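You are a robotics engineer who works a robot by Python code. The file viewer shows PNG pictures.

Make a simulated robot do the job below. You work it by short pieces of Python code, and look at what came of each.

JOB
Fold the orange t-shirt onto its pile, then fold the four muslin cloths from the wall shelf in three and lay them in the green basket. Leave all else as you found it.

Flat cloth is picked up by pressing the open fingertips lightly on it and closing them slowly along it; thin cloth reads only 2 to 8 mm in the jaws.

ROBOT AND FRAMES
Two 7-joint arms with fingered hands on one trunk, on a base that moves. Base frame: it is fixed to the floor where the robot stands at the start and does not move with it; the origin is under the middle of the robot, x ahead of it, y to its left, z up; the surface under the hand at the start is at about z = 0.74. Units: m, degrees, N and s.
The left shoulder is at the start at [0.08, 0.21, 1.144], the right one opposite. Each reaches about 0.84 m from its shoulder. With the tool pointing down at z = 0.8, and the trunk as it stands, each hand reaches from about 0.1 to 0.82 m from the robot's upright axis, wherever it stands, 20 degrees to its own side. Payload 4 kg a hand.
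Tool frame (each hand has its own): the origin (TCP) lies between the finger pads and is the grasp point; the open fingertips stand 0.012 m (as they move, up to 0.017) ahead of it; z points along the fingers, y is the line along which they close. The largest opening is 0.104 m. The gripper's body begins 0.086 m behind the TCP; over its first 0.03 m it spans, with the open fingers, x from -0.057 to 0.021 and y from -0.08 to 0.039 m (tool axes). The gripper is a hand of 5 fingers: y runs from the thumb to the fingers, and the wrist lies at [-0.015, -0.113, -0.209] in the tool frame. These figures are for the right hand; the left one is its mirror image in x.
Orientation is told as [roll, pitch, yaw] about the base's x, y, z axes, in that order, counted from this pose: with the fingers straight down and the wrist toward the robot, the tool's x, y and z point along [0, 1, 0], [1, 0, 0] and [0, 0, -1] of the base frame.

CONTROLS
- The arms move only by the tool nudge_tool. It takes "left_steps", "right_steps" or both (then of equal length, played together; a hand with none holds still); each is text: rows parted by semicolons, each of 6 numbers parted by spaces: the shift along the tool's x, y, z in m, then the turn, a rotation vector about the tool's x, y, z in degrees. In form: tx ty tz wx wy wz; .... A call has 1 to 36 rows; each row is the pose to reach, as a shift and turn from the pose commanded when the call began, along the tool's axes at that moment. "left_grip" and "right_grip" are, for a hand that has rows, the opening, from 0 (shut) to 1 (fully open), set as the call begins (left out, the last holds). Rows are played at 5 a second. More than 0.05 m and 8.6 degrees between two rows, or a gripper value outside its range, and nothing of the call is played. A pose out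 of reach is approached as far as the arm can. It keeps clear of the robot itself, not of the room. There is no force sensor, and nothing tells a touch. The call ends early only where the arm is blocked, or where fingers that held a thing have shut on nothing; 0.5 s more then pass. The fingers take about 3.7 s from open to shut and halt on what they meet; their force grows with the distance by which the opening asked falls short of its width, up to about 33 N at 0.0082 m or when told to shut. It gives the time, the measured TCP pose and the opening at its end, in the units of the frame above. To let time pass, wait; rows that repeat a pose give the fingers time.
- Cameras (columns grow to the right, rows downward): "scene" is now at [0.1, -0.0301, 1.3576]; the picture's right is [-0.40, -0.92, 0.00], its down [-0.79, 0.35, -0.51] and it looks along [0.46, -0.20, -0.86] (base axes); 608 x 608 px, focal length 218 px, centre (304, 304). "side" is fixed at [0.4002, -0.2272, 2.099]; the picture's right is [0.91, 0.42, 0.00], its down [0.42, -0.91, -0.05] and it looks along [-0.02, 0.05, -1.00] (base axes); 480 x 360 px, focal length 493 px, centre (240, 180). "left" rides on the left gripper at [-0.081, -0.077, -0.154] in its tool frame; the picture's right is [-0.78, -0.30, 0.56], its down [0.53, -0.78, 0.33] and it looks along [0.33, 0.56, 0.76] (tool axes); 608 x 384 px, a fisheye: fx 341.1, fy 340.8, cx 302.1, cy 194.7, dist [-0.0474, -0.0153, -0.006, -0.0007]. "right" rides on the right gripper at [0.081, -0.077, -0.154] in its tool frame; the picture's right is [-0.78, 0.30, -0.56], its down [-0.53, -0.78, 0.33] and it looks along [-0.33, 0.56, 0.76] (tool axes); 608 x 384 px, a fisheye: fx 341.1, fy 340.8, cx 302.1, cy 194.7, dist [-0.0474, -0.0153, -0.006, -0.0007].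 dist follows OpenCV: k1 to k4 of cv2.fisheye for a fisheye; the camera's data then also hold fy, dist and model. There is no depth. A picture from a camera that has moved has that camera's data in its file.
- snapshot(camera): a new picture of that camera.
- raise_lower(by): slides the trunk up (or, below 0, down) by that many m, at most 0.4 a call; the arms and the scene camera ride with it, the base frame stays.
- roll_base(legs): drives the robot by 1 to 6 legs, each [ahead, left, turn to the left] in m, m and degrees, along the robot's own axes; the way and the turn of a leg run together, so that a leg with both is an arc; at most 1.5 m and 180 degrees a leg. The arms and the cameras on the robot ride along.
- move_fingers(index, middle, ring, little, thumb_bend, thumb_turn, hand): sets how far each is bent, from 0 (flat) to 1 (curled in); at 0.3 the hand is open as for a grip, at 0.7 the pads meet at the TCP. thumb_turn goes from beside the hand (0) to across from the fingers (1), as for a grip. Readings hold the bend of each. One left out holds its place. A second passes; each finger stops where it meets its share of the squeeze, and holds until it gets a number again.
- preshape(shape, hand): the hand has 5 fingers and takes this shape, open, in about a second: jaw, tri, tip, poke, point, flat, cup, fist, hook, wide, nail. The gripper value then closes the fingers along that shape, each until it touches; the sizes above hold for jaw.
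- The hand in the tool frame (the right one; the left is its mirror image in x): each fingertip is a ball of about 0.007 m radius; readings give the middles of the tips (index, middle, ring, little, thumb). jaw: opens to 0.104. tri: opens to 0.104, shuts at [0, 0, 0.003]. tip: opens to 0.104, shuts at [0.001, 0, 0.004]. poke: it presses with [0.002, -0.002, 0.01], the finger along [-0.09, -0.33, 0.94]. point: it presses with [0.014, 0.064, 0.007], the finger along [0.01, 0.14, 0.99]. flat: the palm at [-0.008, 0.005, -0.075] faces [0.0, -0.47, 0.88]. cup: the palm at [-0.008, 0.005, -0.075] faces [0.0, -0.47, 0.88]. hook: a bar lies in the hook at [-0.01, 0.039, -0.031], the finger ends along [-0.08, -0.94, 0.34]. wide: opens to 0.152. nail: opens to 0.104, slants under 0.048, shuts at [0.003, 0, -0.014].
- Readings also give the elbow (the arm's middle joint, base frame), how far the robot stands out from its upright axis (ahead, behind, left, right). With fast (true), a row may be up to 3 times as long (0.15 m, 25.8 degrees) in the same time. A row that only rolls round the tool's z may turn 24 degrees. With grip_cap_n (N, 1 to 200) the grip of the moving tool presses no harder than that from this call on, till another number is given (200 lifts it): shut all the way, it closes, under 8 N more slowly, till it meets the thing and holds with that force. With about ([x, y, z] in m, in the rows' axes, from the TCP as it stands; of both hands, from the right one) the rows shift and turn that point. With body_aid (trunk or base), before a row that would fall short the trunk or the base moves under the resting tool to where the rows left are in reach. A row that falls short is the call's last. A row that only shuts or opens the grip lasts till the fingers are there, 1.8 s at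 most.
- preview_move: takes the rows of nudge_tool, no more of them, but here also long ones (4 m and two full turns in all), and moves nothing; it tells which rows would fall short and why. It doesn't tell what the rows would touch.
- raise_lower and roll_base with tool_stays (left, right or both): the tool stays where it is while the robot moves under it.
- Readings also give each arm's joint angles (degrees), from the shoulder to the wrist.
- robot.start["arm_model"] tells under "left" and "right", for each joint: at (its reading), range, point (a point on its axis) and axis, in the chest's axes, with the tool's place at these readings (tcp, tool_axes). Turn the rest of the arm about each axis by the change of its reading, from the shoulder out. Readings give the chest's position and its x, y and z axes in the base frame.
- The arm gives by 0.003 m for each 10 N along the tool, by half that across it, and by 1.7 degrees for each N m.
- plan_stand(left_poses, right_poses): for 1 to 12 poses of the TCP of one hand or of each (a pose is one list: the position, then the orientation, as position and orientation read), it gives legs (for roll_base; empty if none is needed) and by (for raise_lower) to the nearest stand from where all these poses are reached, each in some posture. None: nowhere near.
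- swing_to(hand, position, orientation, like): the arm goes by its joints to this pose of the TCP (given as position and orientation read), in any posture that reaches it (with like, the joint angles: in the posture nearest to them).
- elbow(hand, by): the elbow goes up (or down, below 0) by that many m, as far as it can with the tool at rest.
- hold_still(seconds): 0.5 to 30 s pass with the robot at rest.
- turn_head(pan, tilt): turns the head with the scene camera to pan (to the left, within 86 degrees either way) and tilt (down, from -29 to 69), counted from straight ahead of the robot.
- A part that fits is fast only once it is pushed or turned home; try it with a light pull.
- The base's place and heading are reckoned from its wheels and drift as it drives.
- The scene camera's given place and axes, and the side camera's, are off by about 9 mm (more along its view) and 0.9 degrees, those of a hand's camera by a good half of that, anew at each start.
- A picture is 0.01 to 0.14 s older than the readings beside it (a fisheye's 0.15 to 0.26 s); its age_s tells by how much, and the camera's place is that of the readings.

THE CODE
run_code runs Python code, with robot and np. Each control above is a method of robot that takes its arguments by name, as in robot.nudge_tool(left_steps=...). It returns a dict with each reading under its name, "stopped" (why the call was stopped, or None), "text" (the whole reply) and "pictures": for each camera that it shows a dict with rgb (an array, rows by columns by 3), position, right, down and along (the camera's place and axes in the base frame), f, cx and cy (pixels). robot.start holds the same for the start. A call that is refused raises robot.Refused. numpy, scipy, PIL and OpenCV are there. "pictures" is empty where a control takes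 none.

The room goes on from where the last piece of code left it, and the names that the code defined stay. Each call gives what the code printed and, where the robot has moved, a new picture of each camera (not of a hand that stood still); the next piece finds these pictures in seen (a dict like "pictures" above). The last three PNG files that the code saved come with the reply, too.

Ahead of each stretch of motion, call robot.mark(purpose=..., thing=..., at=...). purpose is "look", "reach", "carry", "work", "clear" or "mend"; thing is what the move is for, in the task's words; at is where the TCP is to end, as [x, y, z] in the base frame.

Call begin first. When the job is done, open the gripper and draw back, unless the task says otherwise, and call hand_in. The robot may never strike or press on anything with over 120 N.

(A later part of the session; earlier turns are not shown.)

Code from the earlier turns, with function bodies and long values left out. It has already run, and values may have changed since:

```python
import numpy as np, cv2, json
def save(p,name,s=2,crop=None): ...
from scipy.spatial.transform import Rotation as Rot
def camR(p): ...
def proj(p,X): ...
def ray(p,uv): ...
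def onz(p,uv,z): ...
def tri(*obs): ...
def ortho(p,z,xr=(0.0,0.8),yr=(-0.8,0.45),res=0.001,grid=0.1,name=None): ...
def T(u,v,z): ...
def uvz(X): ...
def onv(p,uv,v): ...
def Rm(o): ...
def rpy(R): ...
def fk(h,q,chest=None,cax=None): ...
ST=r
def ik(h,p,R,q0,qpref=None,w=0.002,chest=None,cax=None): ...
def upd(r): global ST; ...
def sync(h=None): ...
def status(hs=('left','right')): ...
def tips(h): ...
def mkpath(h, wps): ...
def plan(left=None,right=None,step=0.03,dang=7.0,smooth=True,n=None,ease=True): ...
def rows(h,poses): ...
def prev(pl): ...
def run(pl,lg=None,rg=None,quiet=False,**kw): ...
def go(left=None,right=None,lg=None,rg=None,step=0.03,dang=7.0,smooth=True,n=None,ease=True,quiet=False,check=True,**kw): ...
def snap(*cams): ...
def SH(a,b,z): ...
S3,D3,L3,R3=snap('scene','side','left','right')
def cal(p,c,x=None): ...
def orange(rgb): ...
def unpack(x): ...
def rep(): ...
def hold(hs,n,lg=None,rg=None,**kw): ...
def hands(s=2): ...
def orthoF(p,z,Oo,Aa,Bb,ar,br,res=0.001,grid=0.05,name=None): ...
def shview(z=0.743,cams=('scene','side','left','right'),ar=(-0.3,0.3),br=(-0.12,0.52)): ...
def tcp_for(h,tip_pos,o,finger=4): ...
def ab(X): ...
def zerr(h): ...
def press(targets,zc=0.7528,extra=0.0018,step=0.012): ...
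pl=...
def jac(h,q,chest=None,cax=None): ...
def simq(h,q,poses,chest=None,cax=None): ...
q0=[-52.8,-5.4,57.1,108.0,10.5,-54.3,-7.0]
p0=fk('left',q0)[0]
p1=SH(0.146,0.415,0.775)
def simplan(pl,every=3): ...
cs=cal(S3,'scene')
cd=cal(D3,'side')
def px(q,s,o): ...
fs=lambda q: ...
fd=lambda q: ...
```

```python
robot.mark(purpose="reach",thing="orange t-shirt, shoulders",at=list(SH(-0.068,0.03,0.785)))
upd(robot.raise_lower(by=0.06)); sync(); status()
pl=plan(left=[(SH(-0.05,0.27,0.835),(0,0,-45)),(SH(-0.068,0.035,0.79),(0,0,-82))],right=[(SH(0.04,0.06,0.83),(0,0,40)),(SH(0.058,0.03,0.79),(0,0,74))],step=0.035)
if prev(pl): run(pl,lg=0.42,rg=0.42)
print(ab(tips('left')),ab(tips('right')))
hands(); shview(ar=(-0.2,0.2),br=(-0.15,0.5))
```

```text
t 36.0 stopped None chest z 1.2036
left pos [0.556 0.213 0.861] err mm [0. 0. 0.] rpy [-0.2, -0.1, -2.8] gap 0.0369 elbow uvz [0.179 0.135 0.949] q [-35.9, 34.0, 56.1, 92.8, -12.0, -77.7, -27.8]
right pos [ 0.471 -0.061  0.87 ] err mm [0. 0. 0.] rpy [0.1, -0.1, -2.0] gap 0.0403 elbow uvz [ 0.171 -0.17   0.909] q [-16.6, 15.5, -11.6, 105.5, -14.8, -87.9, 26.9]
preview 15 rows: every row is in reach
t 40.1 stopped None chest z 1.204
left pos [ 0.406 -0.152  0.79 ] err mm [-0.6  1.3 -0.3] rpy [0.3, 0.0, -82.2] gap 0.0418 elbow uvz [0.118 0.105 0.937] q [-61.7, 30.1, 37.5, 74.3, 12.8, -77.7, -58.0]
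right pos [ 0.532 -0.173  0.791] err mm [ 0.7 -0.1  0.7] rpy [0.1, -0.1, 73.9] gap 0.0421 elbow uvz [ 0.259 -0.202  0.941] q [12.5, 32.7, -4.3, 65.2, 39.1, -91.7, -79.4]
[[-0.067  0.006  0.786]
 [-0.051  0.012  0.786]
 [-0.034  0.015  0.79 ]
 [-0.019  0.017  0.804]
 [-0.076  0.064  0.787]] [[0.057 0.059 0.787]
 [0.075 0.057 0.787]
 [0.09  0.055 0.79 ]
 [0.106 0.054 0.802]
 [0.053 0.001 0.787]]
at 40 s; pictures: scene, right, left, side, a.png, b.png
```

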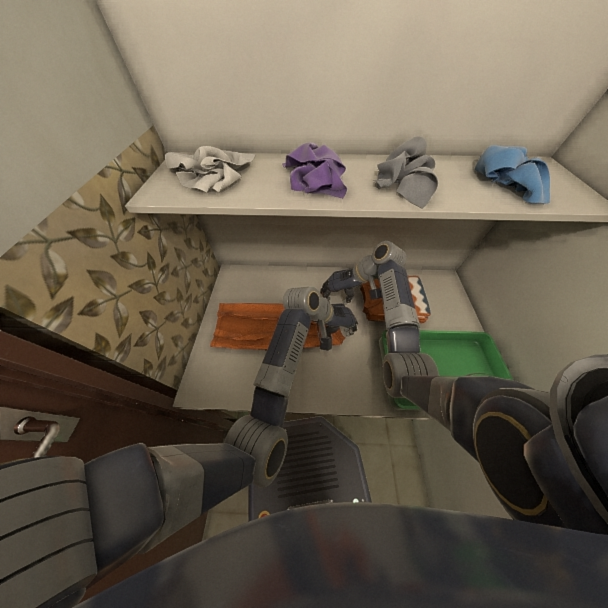

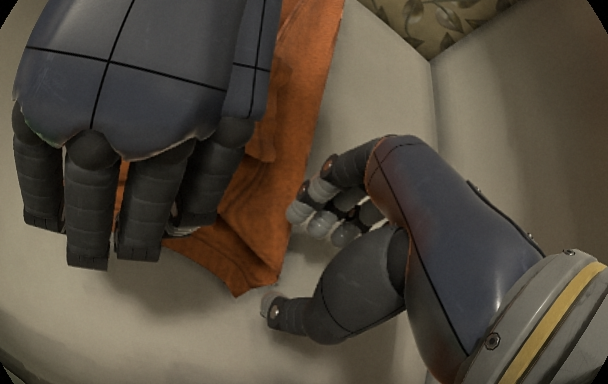

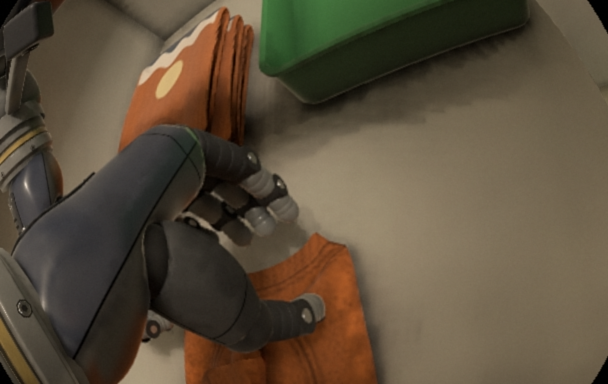

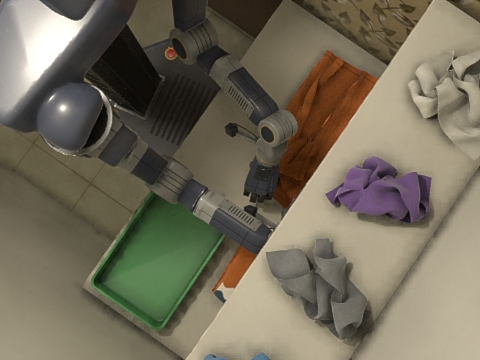

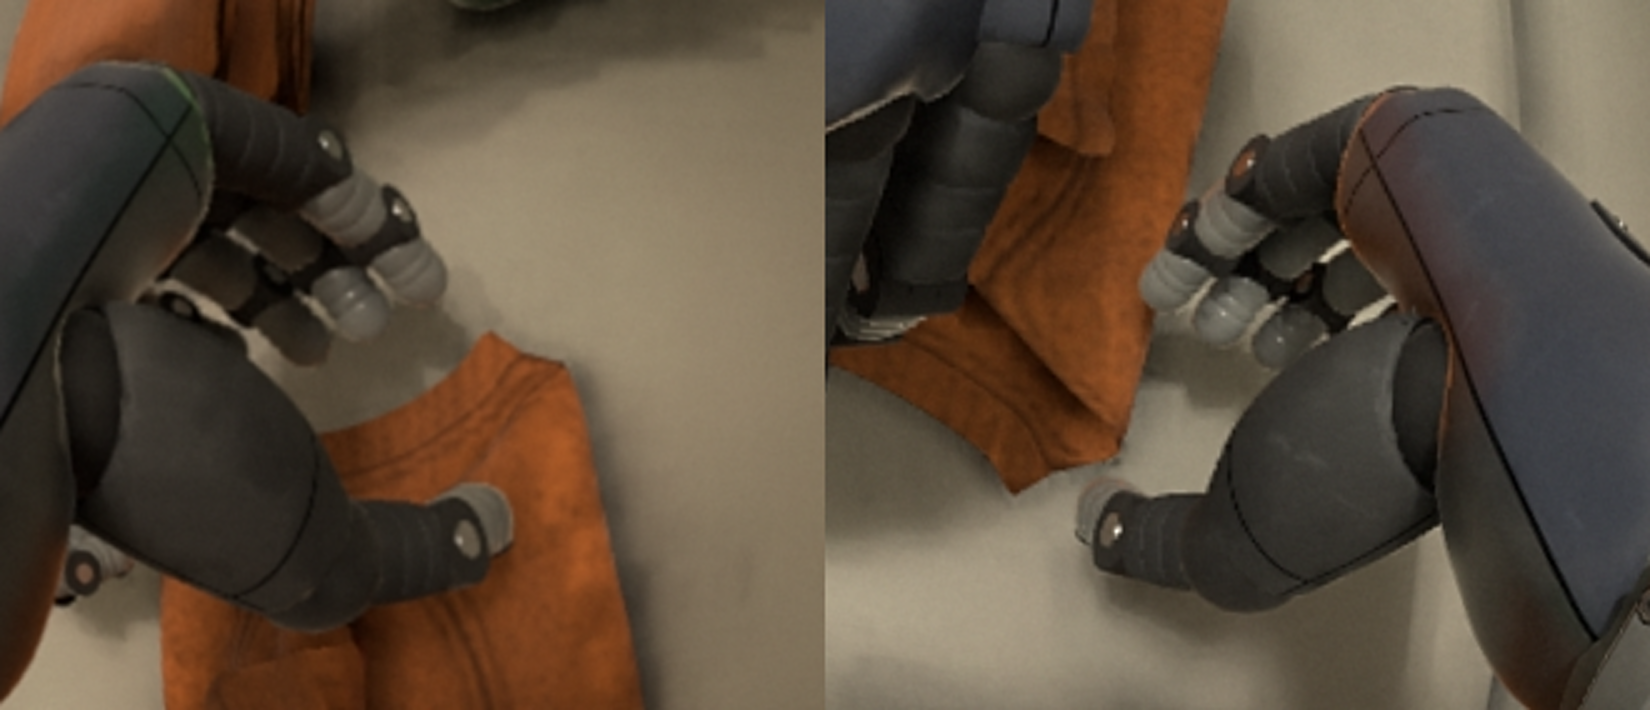

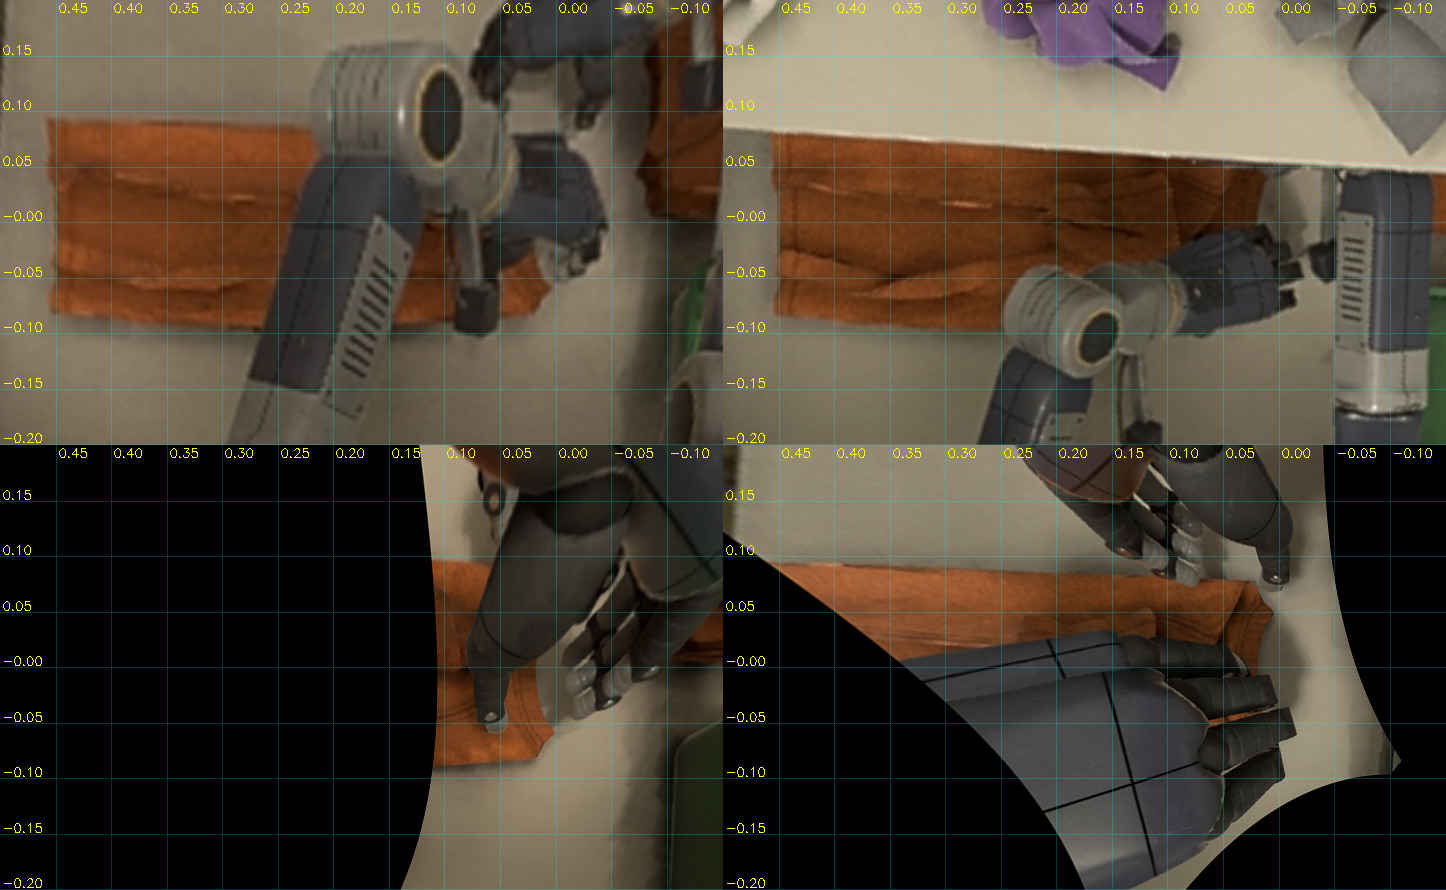

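```python
robot.mark(purpose="work",thing="orange t-shirt, pinch both shoulders",at=list(SH(-0.064,0.031,0.752)))
press({'left':SH(-0.064,0.031,0),'right':SH(0.053,0.034,0)},zc=0.7532); rep()
hold(('left','right'),1,0,0); rep()
go(left=[(SH(-0.064,0.022,0.785),None)],right=[(SH(0.053,0.025,0.785),None)],step=0.015,check=False)
hands()
```

```text
left cmd z 0.7517 z 0.7539 rpy [0.3, 0.1, -82.1] tipz tool [  3.9   3.8  -0.3 -13.6   2.6] tip y [ 29.5  28.4  29.1  30.8 -30.9] bottom [0.7429, 0.7431, 0.7473, 0.7607, 0.7444] gap 0.0427
   right cmd z 0.7507 z 0.7548 rpy [-0.2, -0.4, 73.9] tipz tool [  4.1   3.8   0.9 -11.3   3.2] tip y [ 27.7  28.   29.4  31.  -29.9] bottom [0.7439, 0.7442, 0.7472, 0.7595, 0.7444] gap 0.0423
   left cmd z 0.7517 z 0.7540 rpy [0.4, 0.0, -82.1] tipz tool [  2.8   2.4   1.5 -13.1   1.8] tip y [  0.1  -2.2  -0.1   0.4 -14.6] bottom [0.7442, 0.7447, 0.7457, 0.7604, 0.7452] gap 0.0
   right cmd z 0.7507 z 0.7550 rpy [-0.2, -0.3, 74.0] tipz tool [  3.6   3.9   0.6 -12.6   1.5] tip y [ 9.8  1.2 -0.5  1.8  1.9] bottom [0.7444, 0.7441, 0.7475, 0.7608, 0.7465] gap 0.0
t 45.6 stopped None chest z 1.2036
left pos [ 0.409 -0.165  0.786] err mm [-0.1  1.   1. ] rpy [0.3, 0.0, -82.2] gap 0.0 elbow uvz [0.122 0.097 0.941] q [-62.3, 32.1, 38.0, 71.1, 11.5, -75.9, -58.0]
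right pos [ 0.525 -0.177  0.786] err mm [-0.3  0.3  0.6] rpy [0.1, -0.1, 73.9] gap 0.0 elbow uvz [ 0.253 -0.203  0.937] q [13.1, 31.3, -4.2, 66.3, 39.0, -91.9, -80.1]
at 46 s; pictures: scene, right, left, side, a.png
```

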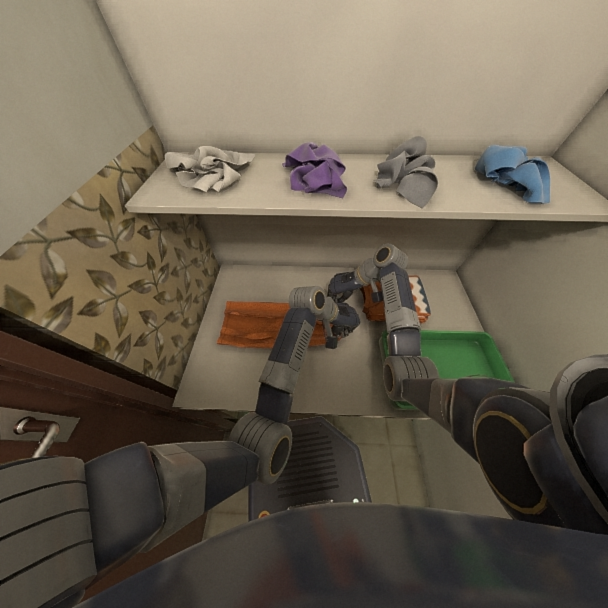

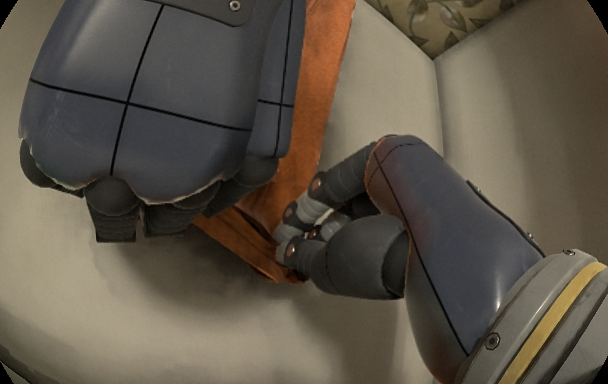

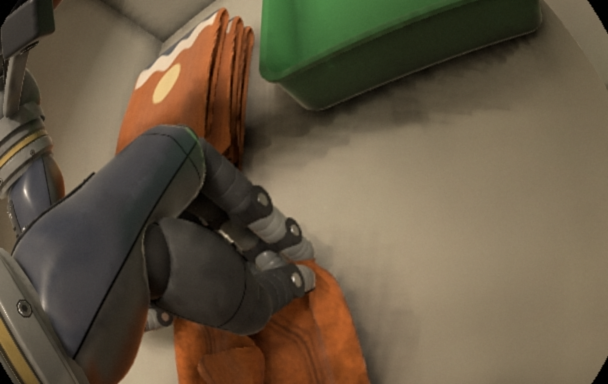

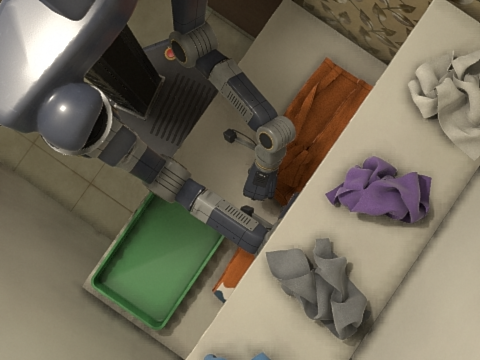

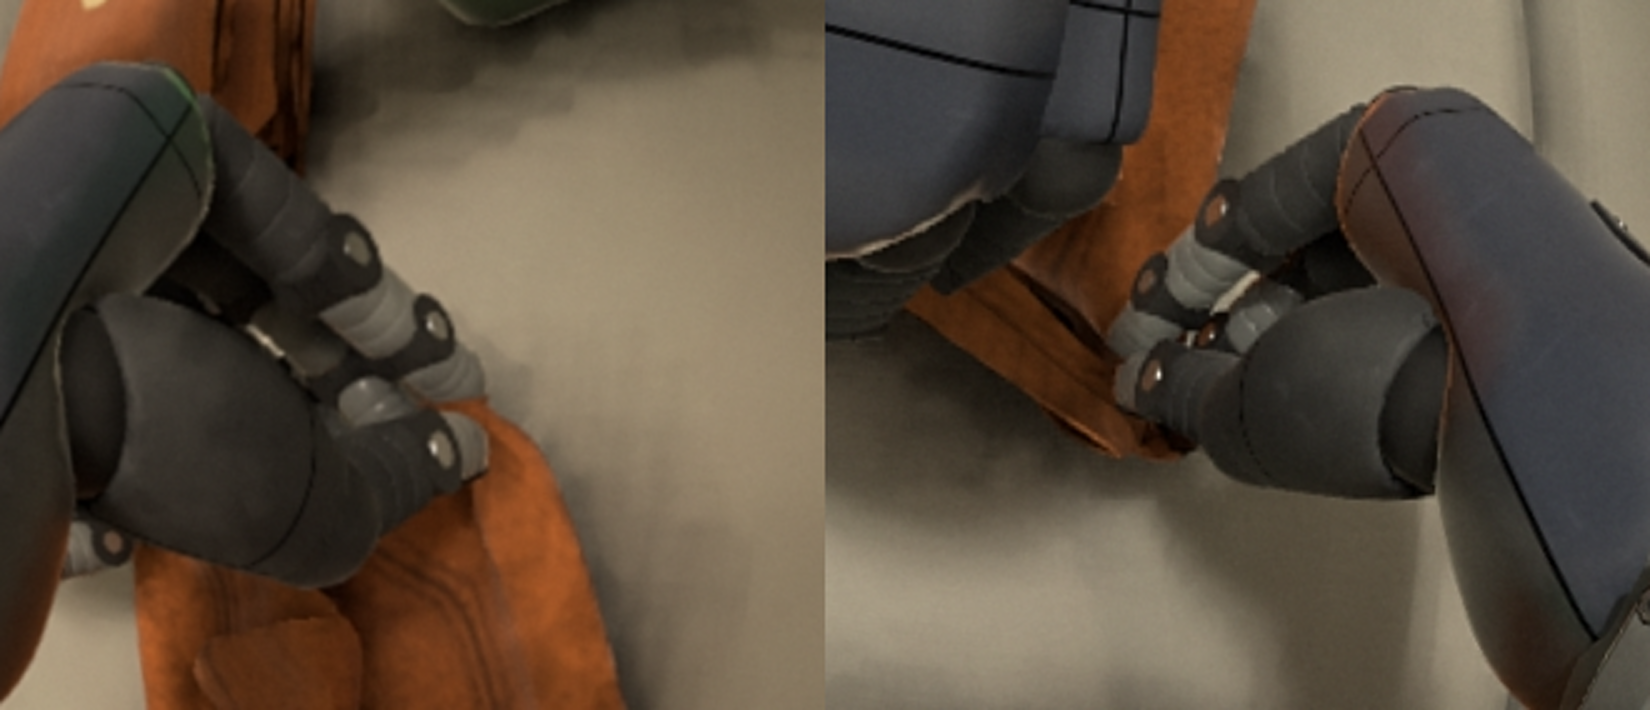

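```python
robot.mark(purpose="work",thing="orange t-shirt, draw it toward the pile and fold it in half",at=list(SH(-0.062,-0.055,0.852)))
go(left=[(SH(-0.063,-0.005,0.825),None),(SH(-0.062,-0.055,0.852),None)],right=[(SH(0.056,-0.002,0.825),None),(SH(0.059,-0.052,0.852),None)],step=0.018)
hands(); shview(ar=(-0.2,0.2),br=(-0.15,0.5))
```

```text
preview 7 rows: every row is in reach
t 47.5 stopped None chest z 1.2036
left pos [ 0.401 -0.242  0.852] err mm [-0.4  0.8  0.1] rpy [0.3, 0.1, -82.2] gap 0.0 elbow uvz [0.148 0.055 0.975] q [-64.3, 43.8, 32.3, 65.4, 4.6, -77.7, -47.8]
right pos [ 0.523 -0.255  0.853] err mm [0.7 0.3 1.3] rpy [0.1, -0.2, 73.9] gap 0.0 elbow uvz [ 0.282 -0.229  0.956] q [21.5, 38.4, -2.1, 68.8, 40.1, -105.6, -82.1]
at 48 s; pictures: scene, right, left, side, a.png, b.png
```

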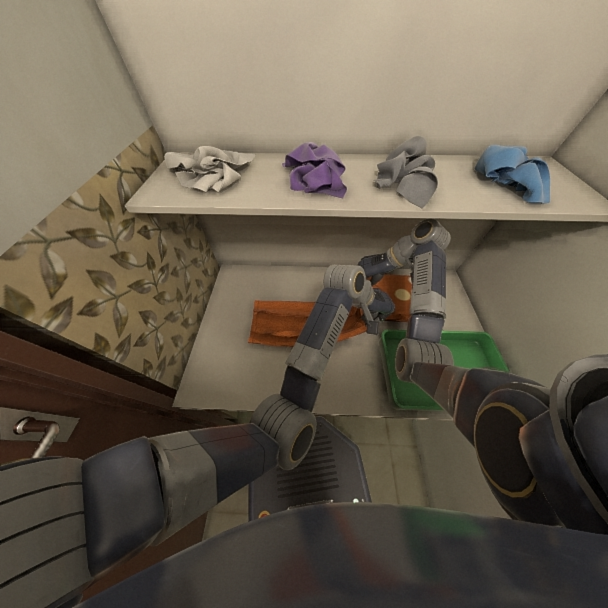

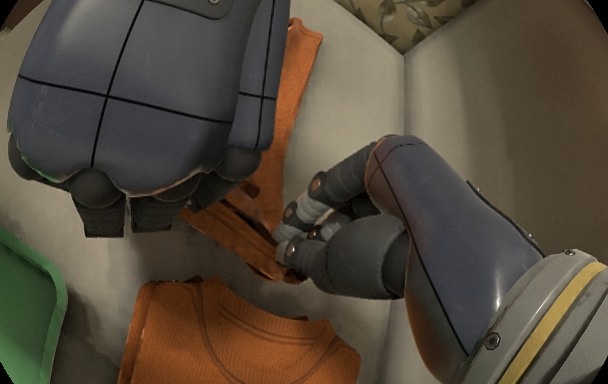

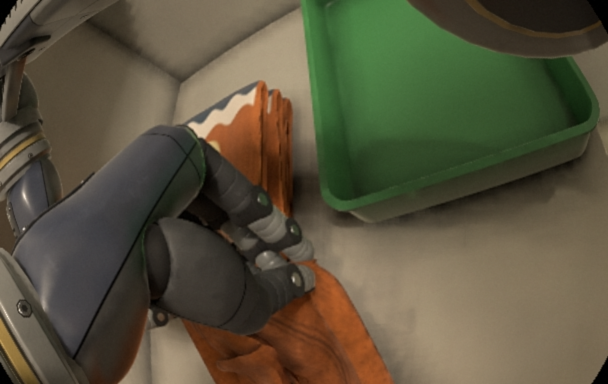

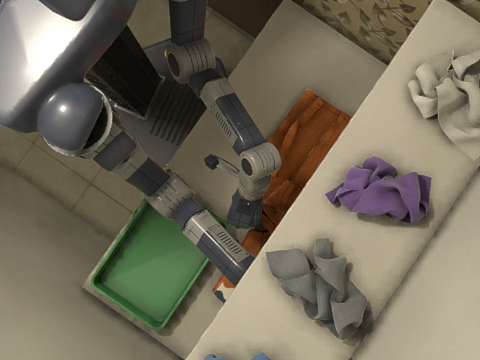

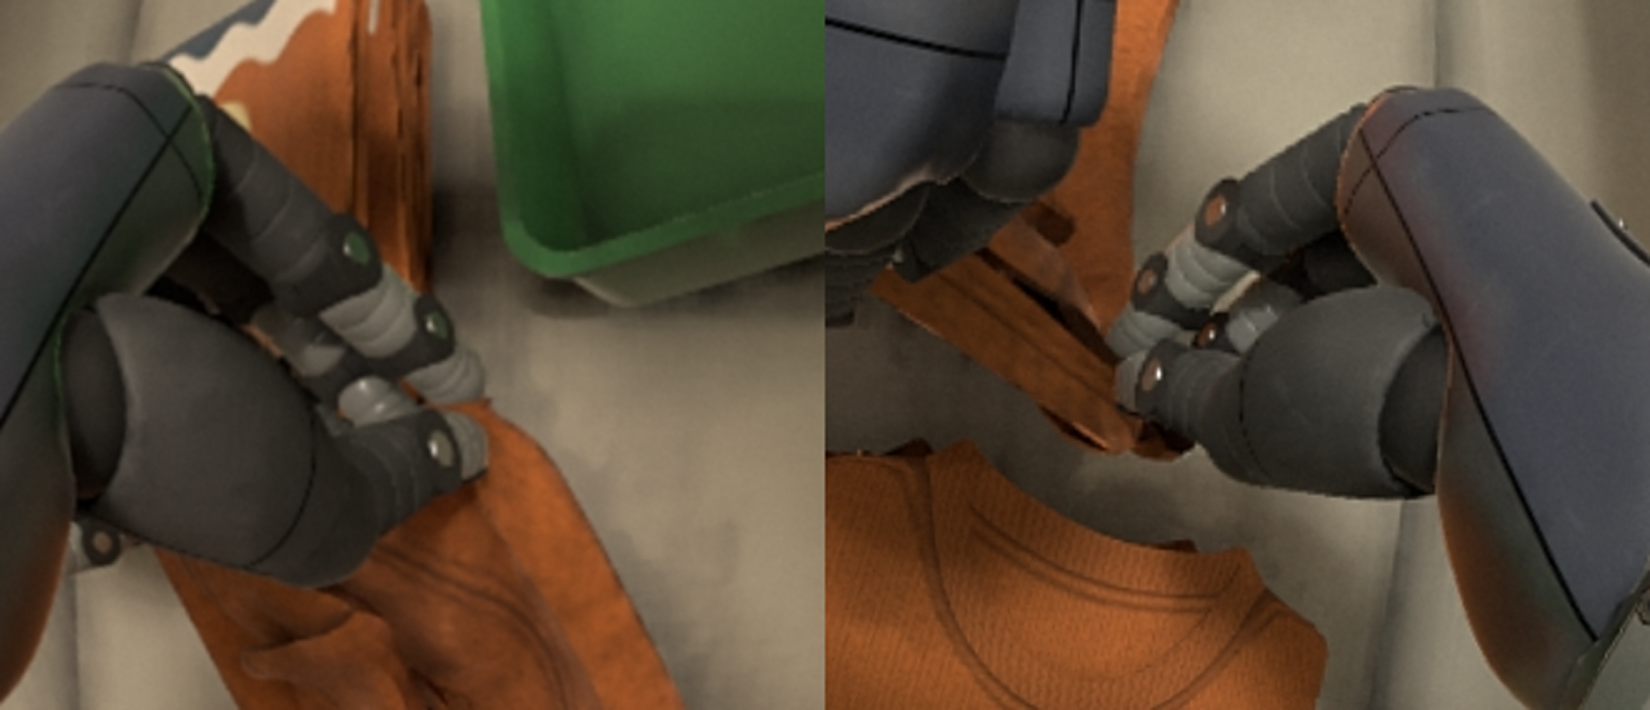

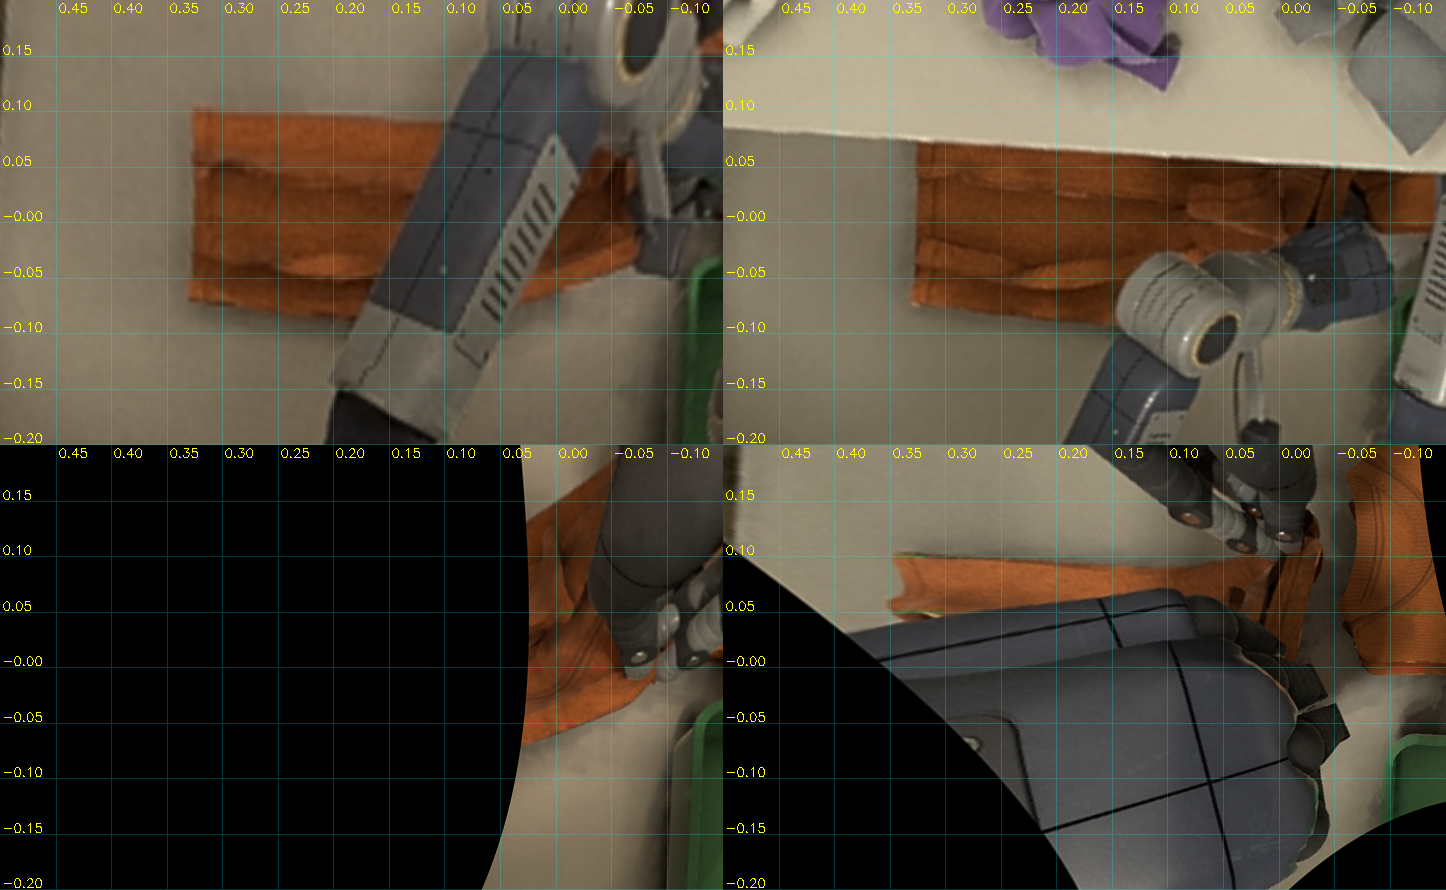

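```python
robot.mark(purpose="work",thing="orange t-shirt, fold in half",at=list(SH(-0.047,0.31,0.772)))
pl=plan(left=[(SH(-0.060,0.04,0.866),None),(SH(-0.056,0.14,0.866),(0,0,-82)),(SH(-0.051,0.23,0.845),(0,0,-81)),(SH(-0.048,0.29,0.805),(0,0,-80)),(SH(-0.047,0.31,0.774),None)],
        right=[(SH(0.061,0.04,0.866),None),(SH(0.065,0.14,0.866),(0,0,72)),(SH(0.070,0.228,0.845),(0,0,70)),(SH(0.073,0.287,0.805),(0,0,68)),(SH(0.074,0.307,0.774),None)],step=0.022)
simplan(pl,5); ok=prev(pl)
```

```text
left 0 [-63.  43.  33.  67.   5. -80. -49.] elbow [0.149 0.058 0.973] wrist [ 0.416 -0.045  1.064]
left 5 [-59.  36.  36.  81.  10. -91. -55.] elbow [0.143 0.086 0.953] wrist [0.414 0.042 1.075]
left 10 [ -49.   31.   40.   90.   15. -101.  -66.] elbow [0.146 0.118 0.94 ] wrist [0.413 0.15  1.074]
left 15 [ -37.   28.   45.   88.   18. -105.  -80.] elbow [0.151 0.148 0.932] wrist [0.412 0.25  1.043]
left 20 [ -29.   26.   47.   79.   19. -100.  -91.] elbow [0.15  0.167 0.927] wrist [0.411 0.305 0.983]
right 0 [  20.   38.   -2.   69.   40. -105.  -81.] elbow [ 0.282 -0.226  0.955] wrist [ 0.56  -0.264  1.064]
right 5 [  10.   38.   -4.   72.   40. -100.  -70.] elbow [ 0.283 -0.198  0.954] wrist [ 0.557 -0.18   1.075]
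right 10 [ -2.  40.  -7.  69.  37. -90. -58.] elbow [ 0.289 -0.161  0.96 ] wrist [ 0.553 -0.072  1.075]
right 15 [-13.  44.  -9.  55.  34. -75. -50.] elbow [ 0.296 -0.122  0.975] wrist [0.549 0.027 1.043]
right 20 [-20.  49.  -9.  36.  35. -59. -52.] elbow [ 0.301 -0.092  0.991] wrist [0.546 0.082 0.983]
preview 21 rows: every row is in reach
at 48 s; pictures: scene, side
```

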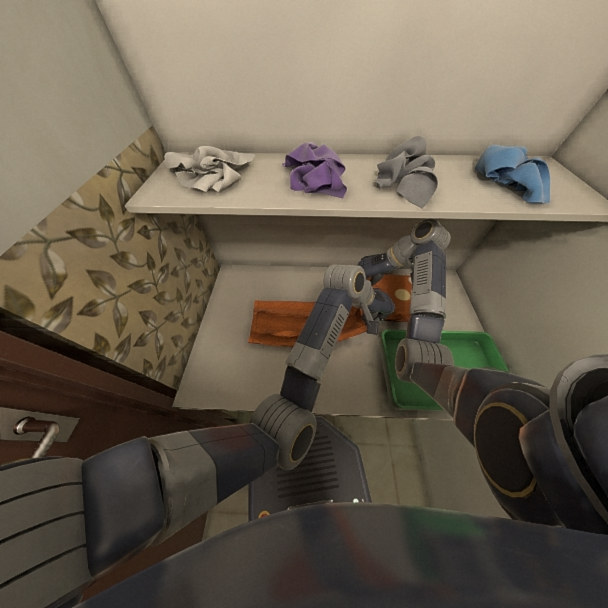

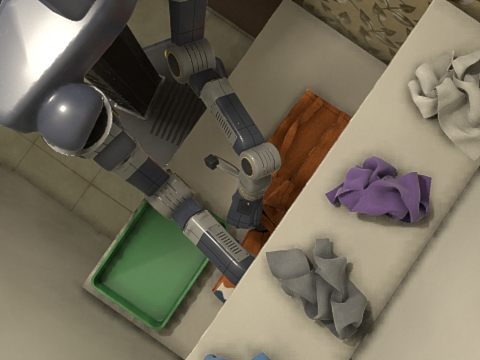

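```python
run(pl); hands(); shview(ar=(-0.2,0.2),br=(-0.15,0.5))
```

```text
t 52.9 stopped None chest z 1.2035
left pos [0.462 0.119 0.775] err mm [0.6 1.6 0.8] rpy [0.1, 0.3, -80.3] gap 0.0 elbow uvz [0.148 0.168 0.926] q [-29.0, 25.3, 46.1, 80.0, 19.0, -100.2, -91.0]
right pos [0.581 0.1   0.775] err mm [0.3 0.6 1.1] rpy [-0.1, 0.2, 67.9] gap 0.0 elbow uvz [ 0.3   -0.092  0.989] q [-19.8, 48.3, -9.2, 37.6, 34.7, -59.7, -51.2]
at 53 s; pictures: scene, right, left, side, a.png, b.png
```

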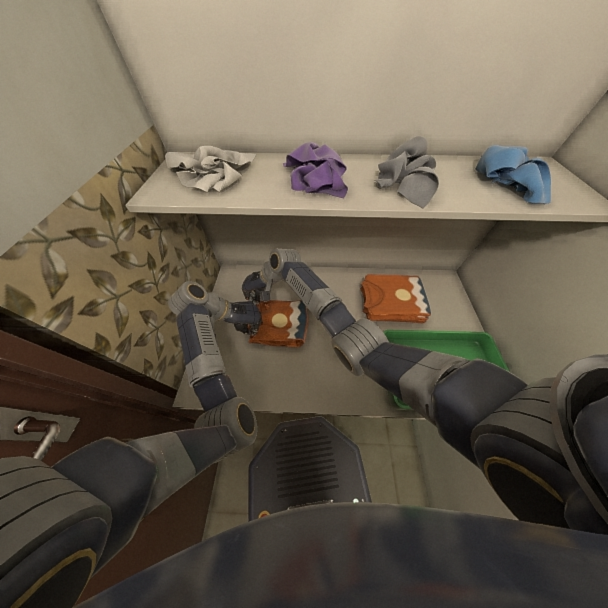

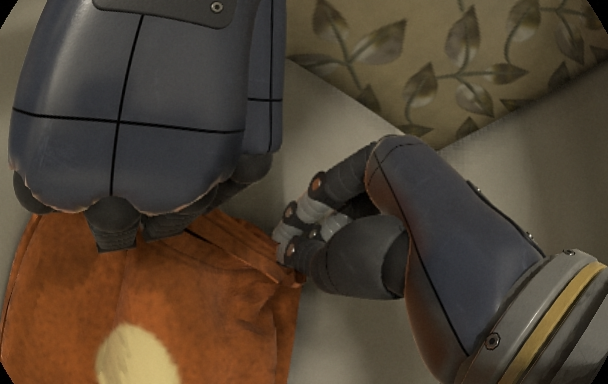

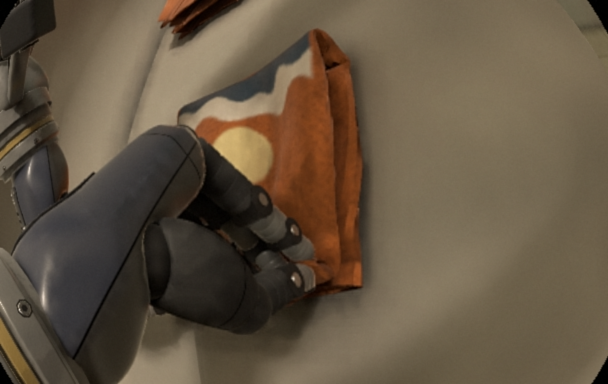

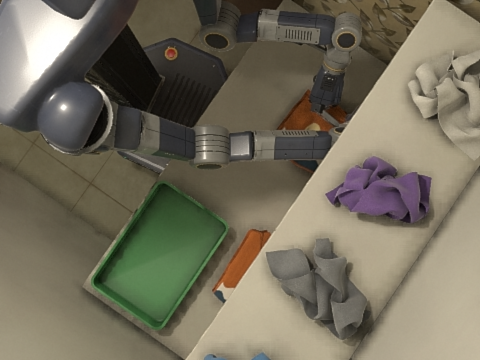

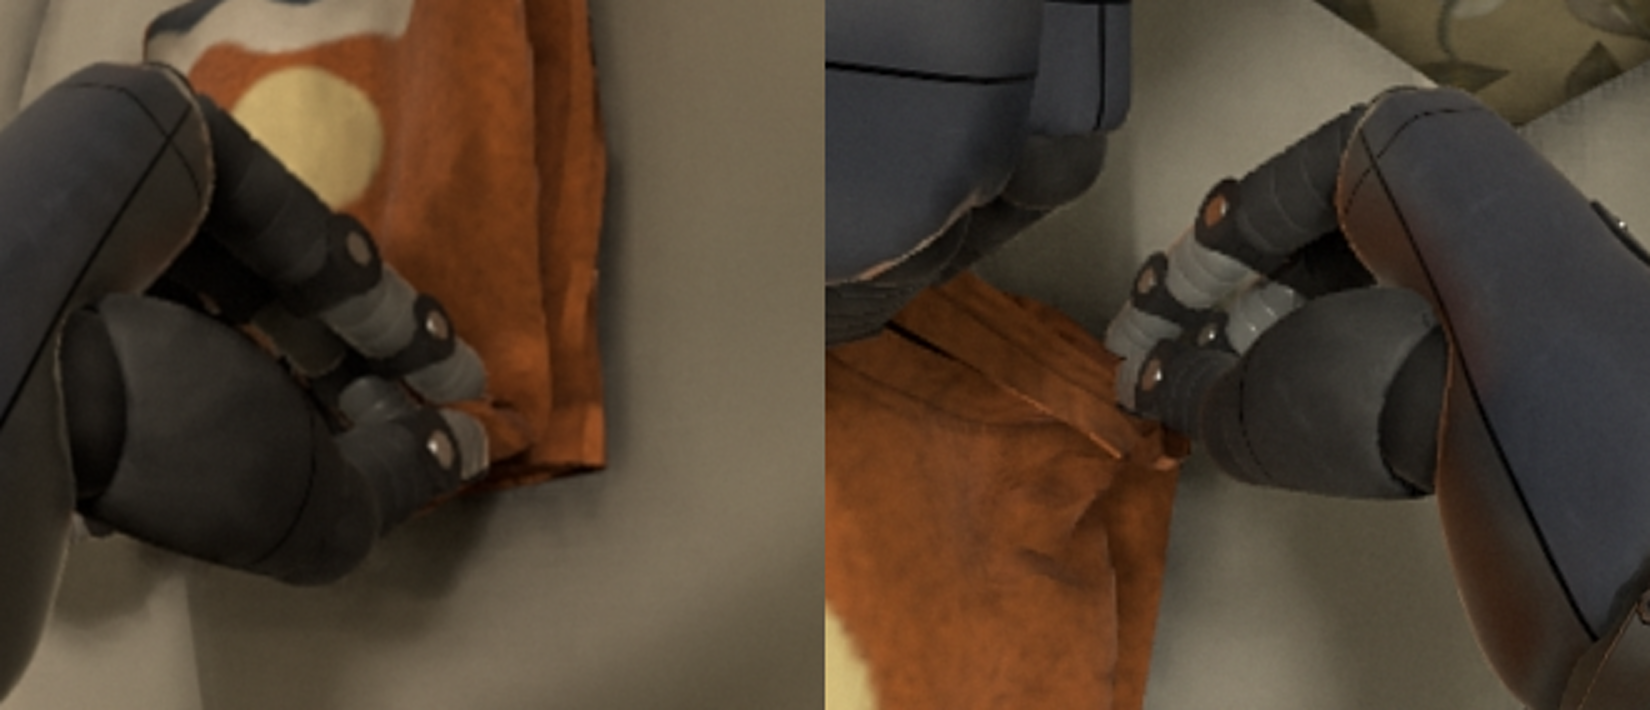

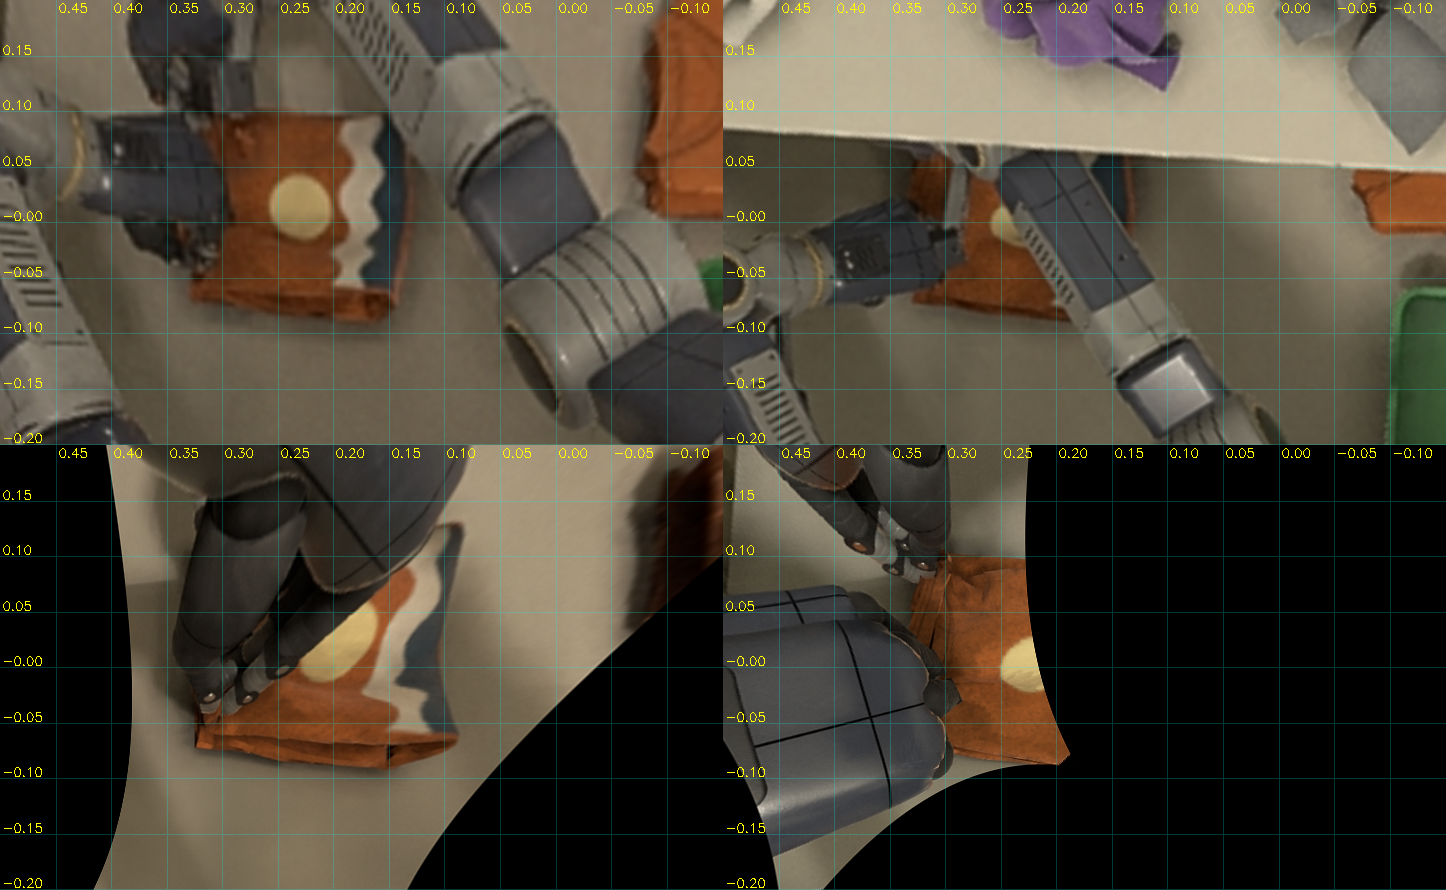

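```python
robot.mark(purpose="clear",thing="orange t-shirt, collar end",at=list(SH(-0.047,0.315,0.81)))
hold(('left','right'),1,0.42,0.42)
go(left=[(SH(-0.047,0.316,0.812),None)],right=[(SH(0.074,0.314,0.812),None)],step=0.02,check=False,quiet=True)
hands()
robot.mark(purpose="reach",thing="orange t-shirt, near edge of the folded packet",at=list(SH(-0.07,0.31,0.815)))
pl=plan(left=[(SH(-0.065,0.325,0.822),(0,0,-50)),(SH(-0.075,0.32,0.82),(0,0,-25))],right=[(SH(0.03,0.16,0.83),(0,0,45)),(SH(-0.08,0.15,0.82),(0,0,15))],step=0.035)
simplan(pl,4); prev(pl)
```

```text
left 0 [ -30.   27.   48.   87.   18. -105.  -86.] elbow [0.155 0.164 0.93 ] wrist [0.399 0.311 1.023]
left 4 [-41.  18.  55. 100.  20. -95. -64.] elbow [0.104 0.166 0.914] wrist [0.347 0.298 1.031]
left 8 [-55.   6.  57. 108.  16. -81. -35.] elbow [0.046 0.196 0.904] wrist [0.31  0.263 1.031]
left 10 [-59.   2.  55. 110.  12. -77. -21.] elbow [0.03  0.213 0.903] wrist [0.301 0.247 1.029]
right 0 [-17.  45. -10.  51.  32. -68. -45.] elbow [ 0.294 -0.108  0.977] wrist [0.54  0.059 1.025]
right 4 [ -6.  26.  -7.  82.  24. -77. -33.] elbow [ 0.226 -0.163  0.926] wrist [ 0.481 -0.051  1.039]
right 8 [-13.   8.  -9. 104.   2. -75.  -1.] elbow [ 0.137 -0.187  0.904] wrist [ 0.364 -0.039  1.035]
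right 10 [-18.   1. -12. 110.  -9. -75.  15.] elbow [ 0.103 -0.204  0.903] wrist [ 0.312 -0.029  1.029]
preview 11 rows: every row is in reach
at 56 s; pictures: scene, right, left, side, a.png
```

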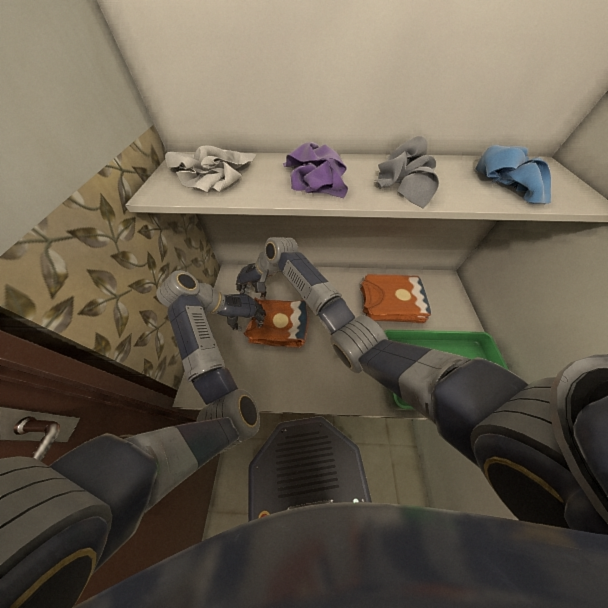

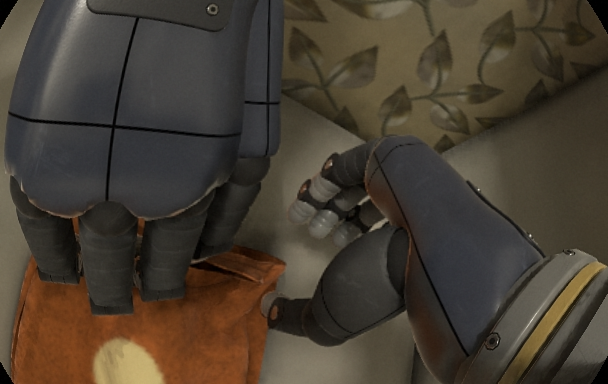

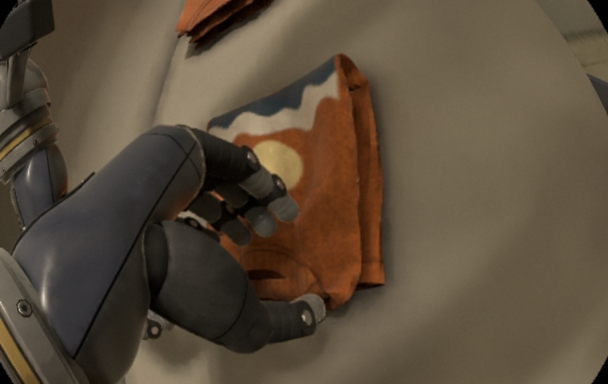

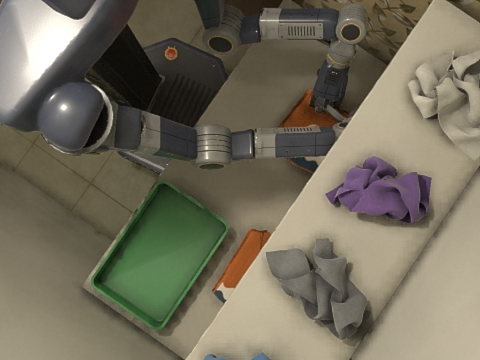

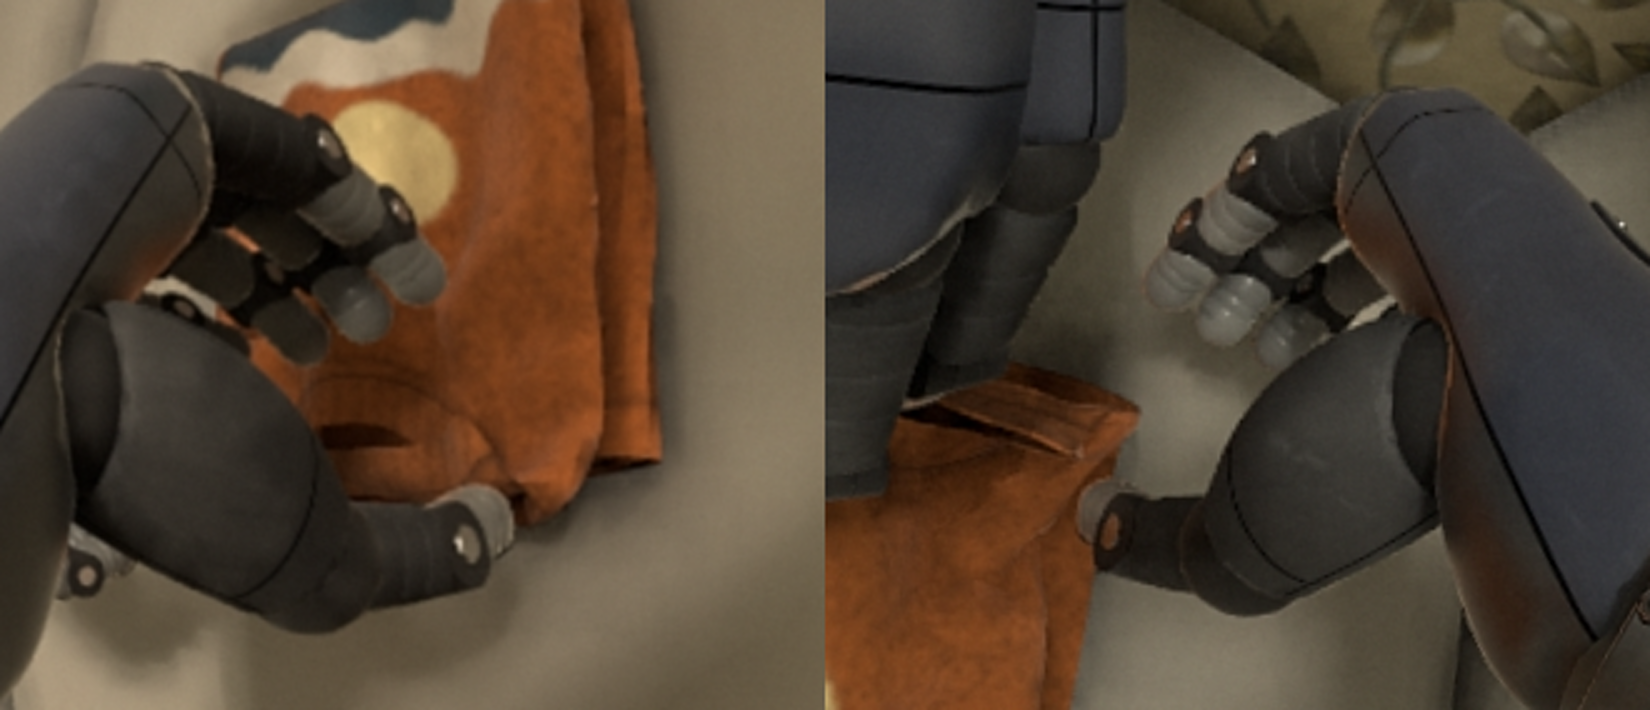

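```python
oL=(0,-3,-42); oR=(0,-3,11)
pl=plan(left=[(SH(-0.045,0.315,0.818),(0,0,-66)),(SH(-0.04,0.30,0.805),oL)],right=[(SH(0.03,0.17,0.83),(0,0,45)),(SH(-0.05,0.168,0.81),oR)],step=0.035)
if prev(pl): run(pl,lg=0.56,rg=0.56)
print(ab(tips('left')),ab(tips('right')))
hands(); shview(z=0.75,ar=(-0.2,0.2),br=(-0.15,0.5))
```

```text
preview 11 rows: every row is in reach
t 58.6 stopped None chest z 1.2043
left pos [0.467 0.107 0.806] err mm [0.2 0.7 0.6] rpy [0.2, -3.0, -42.5] gap 0.0565 elbow uvz [0.076 0.17  0.91 ] q [-50.3, 13.1, 56.5, 98.6, 19.1, -79.3, -49.8]
right pos [ 0.442 -0.023  0.811] err mm [0.9 0.5 1.3] rpy [0.3, -3.0, 11.0] gap 0.0569 elbow uvz [ 0.12  -0.195  0.904] q [-20.3, 4.5, -11.8, 103.4, -13.3, -70.2, 21.8]
[[-0.014  0.275  0.803]
 [-0.005  0.289  0.804]
 [ 0.005  0.302  0.807]
 [ 0.016  0.313  0.819]
 [-0.07   0.322  0.801]] [[-0.017  0.186  0.809]
 [-0.011  0.168  0.809]
 [-0.006  0.155  0.813]
 [ 0.001  0.14   0.825]
 [-0.084  0.157  0.806]]
at 59 s; pictures: scene, right, left, side, a.png, b.png
```

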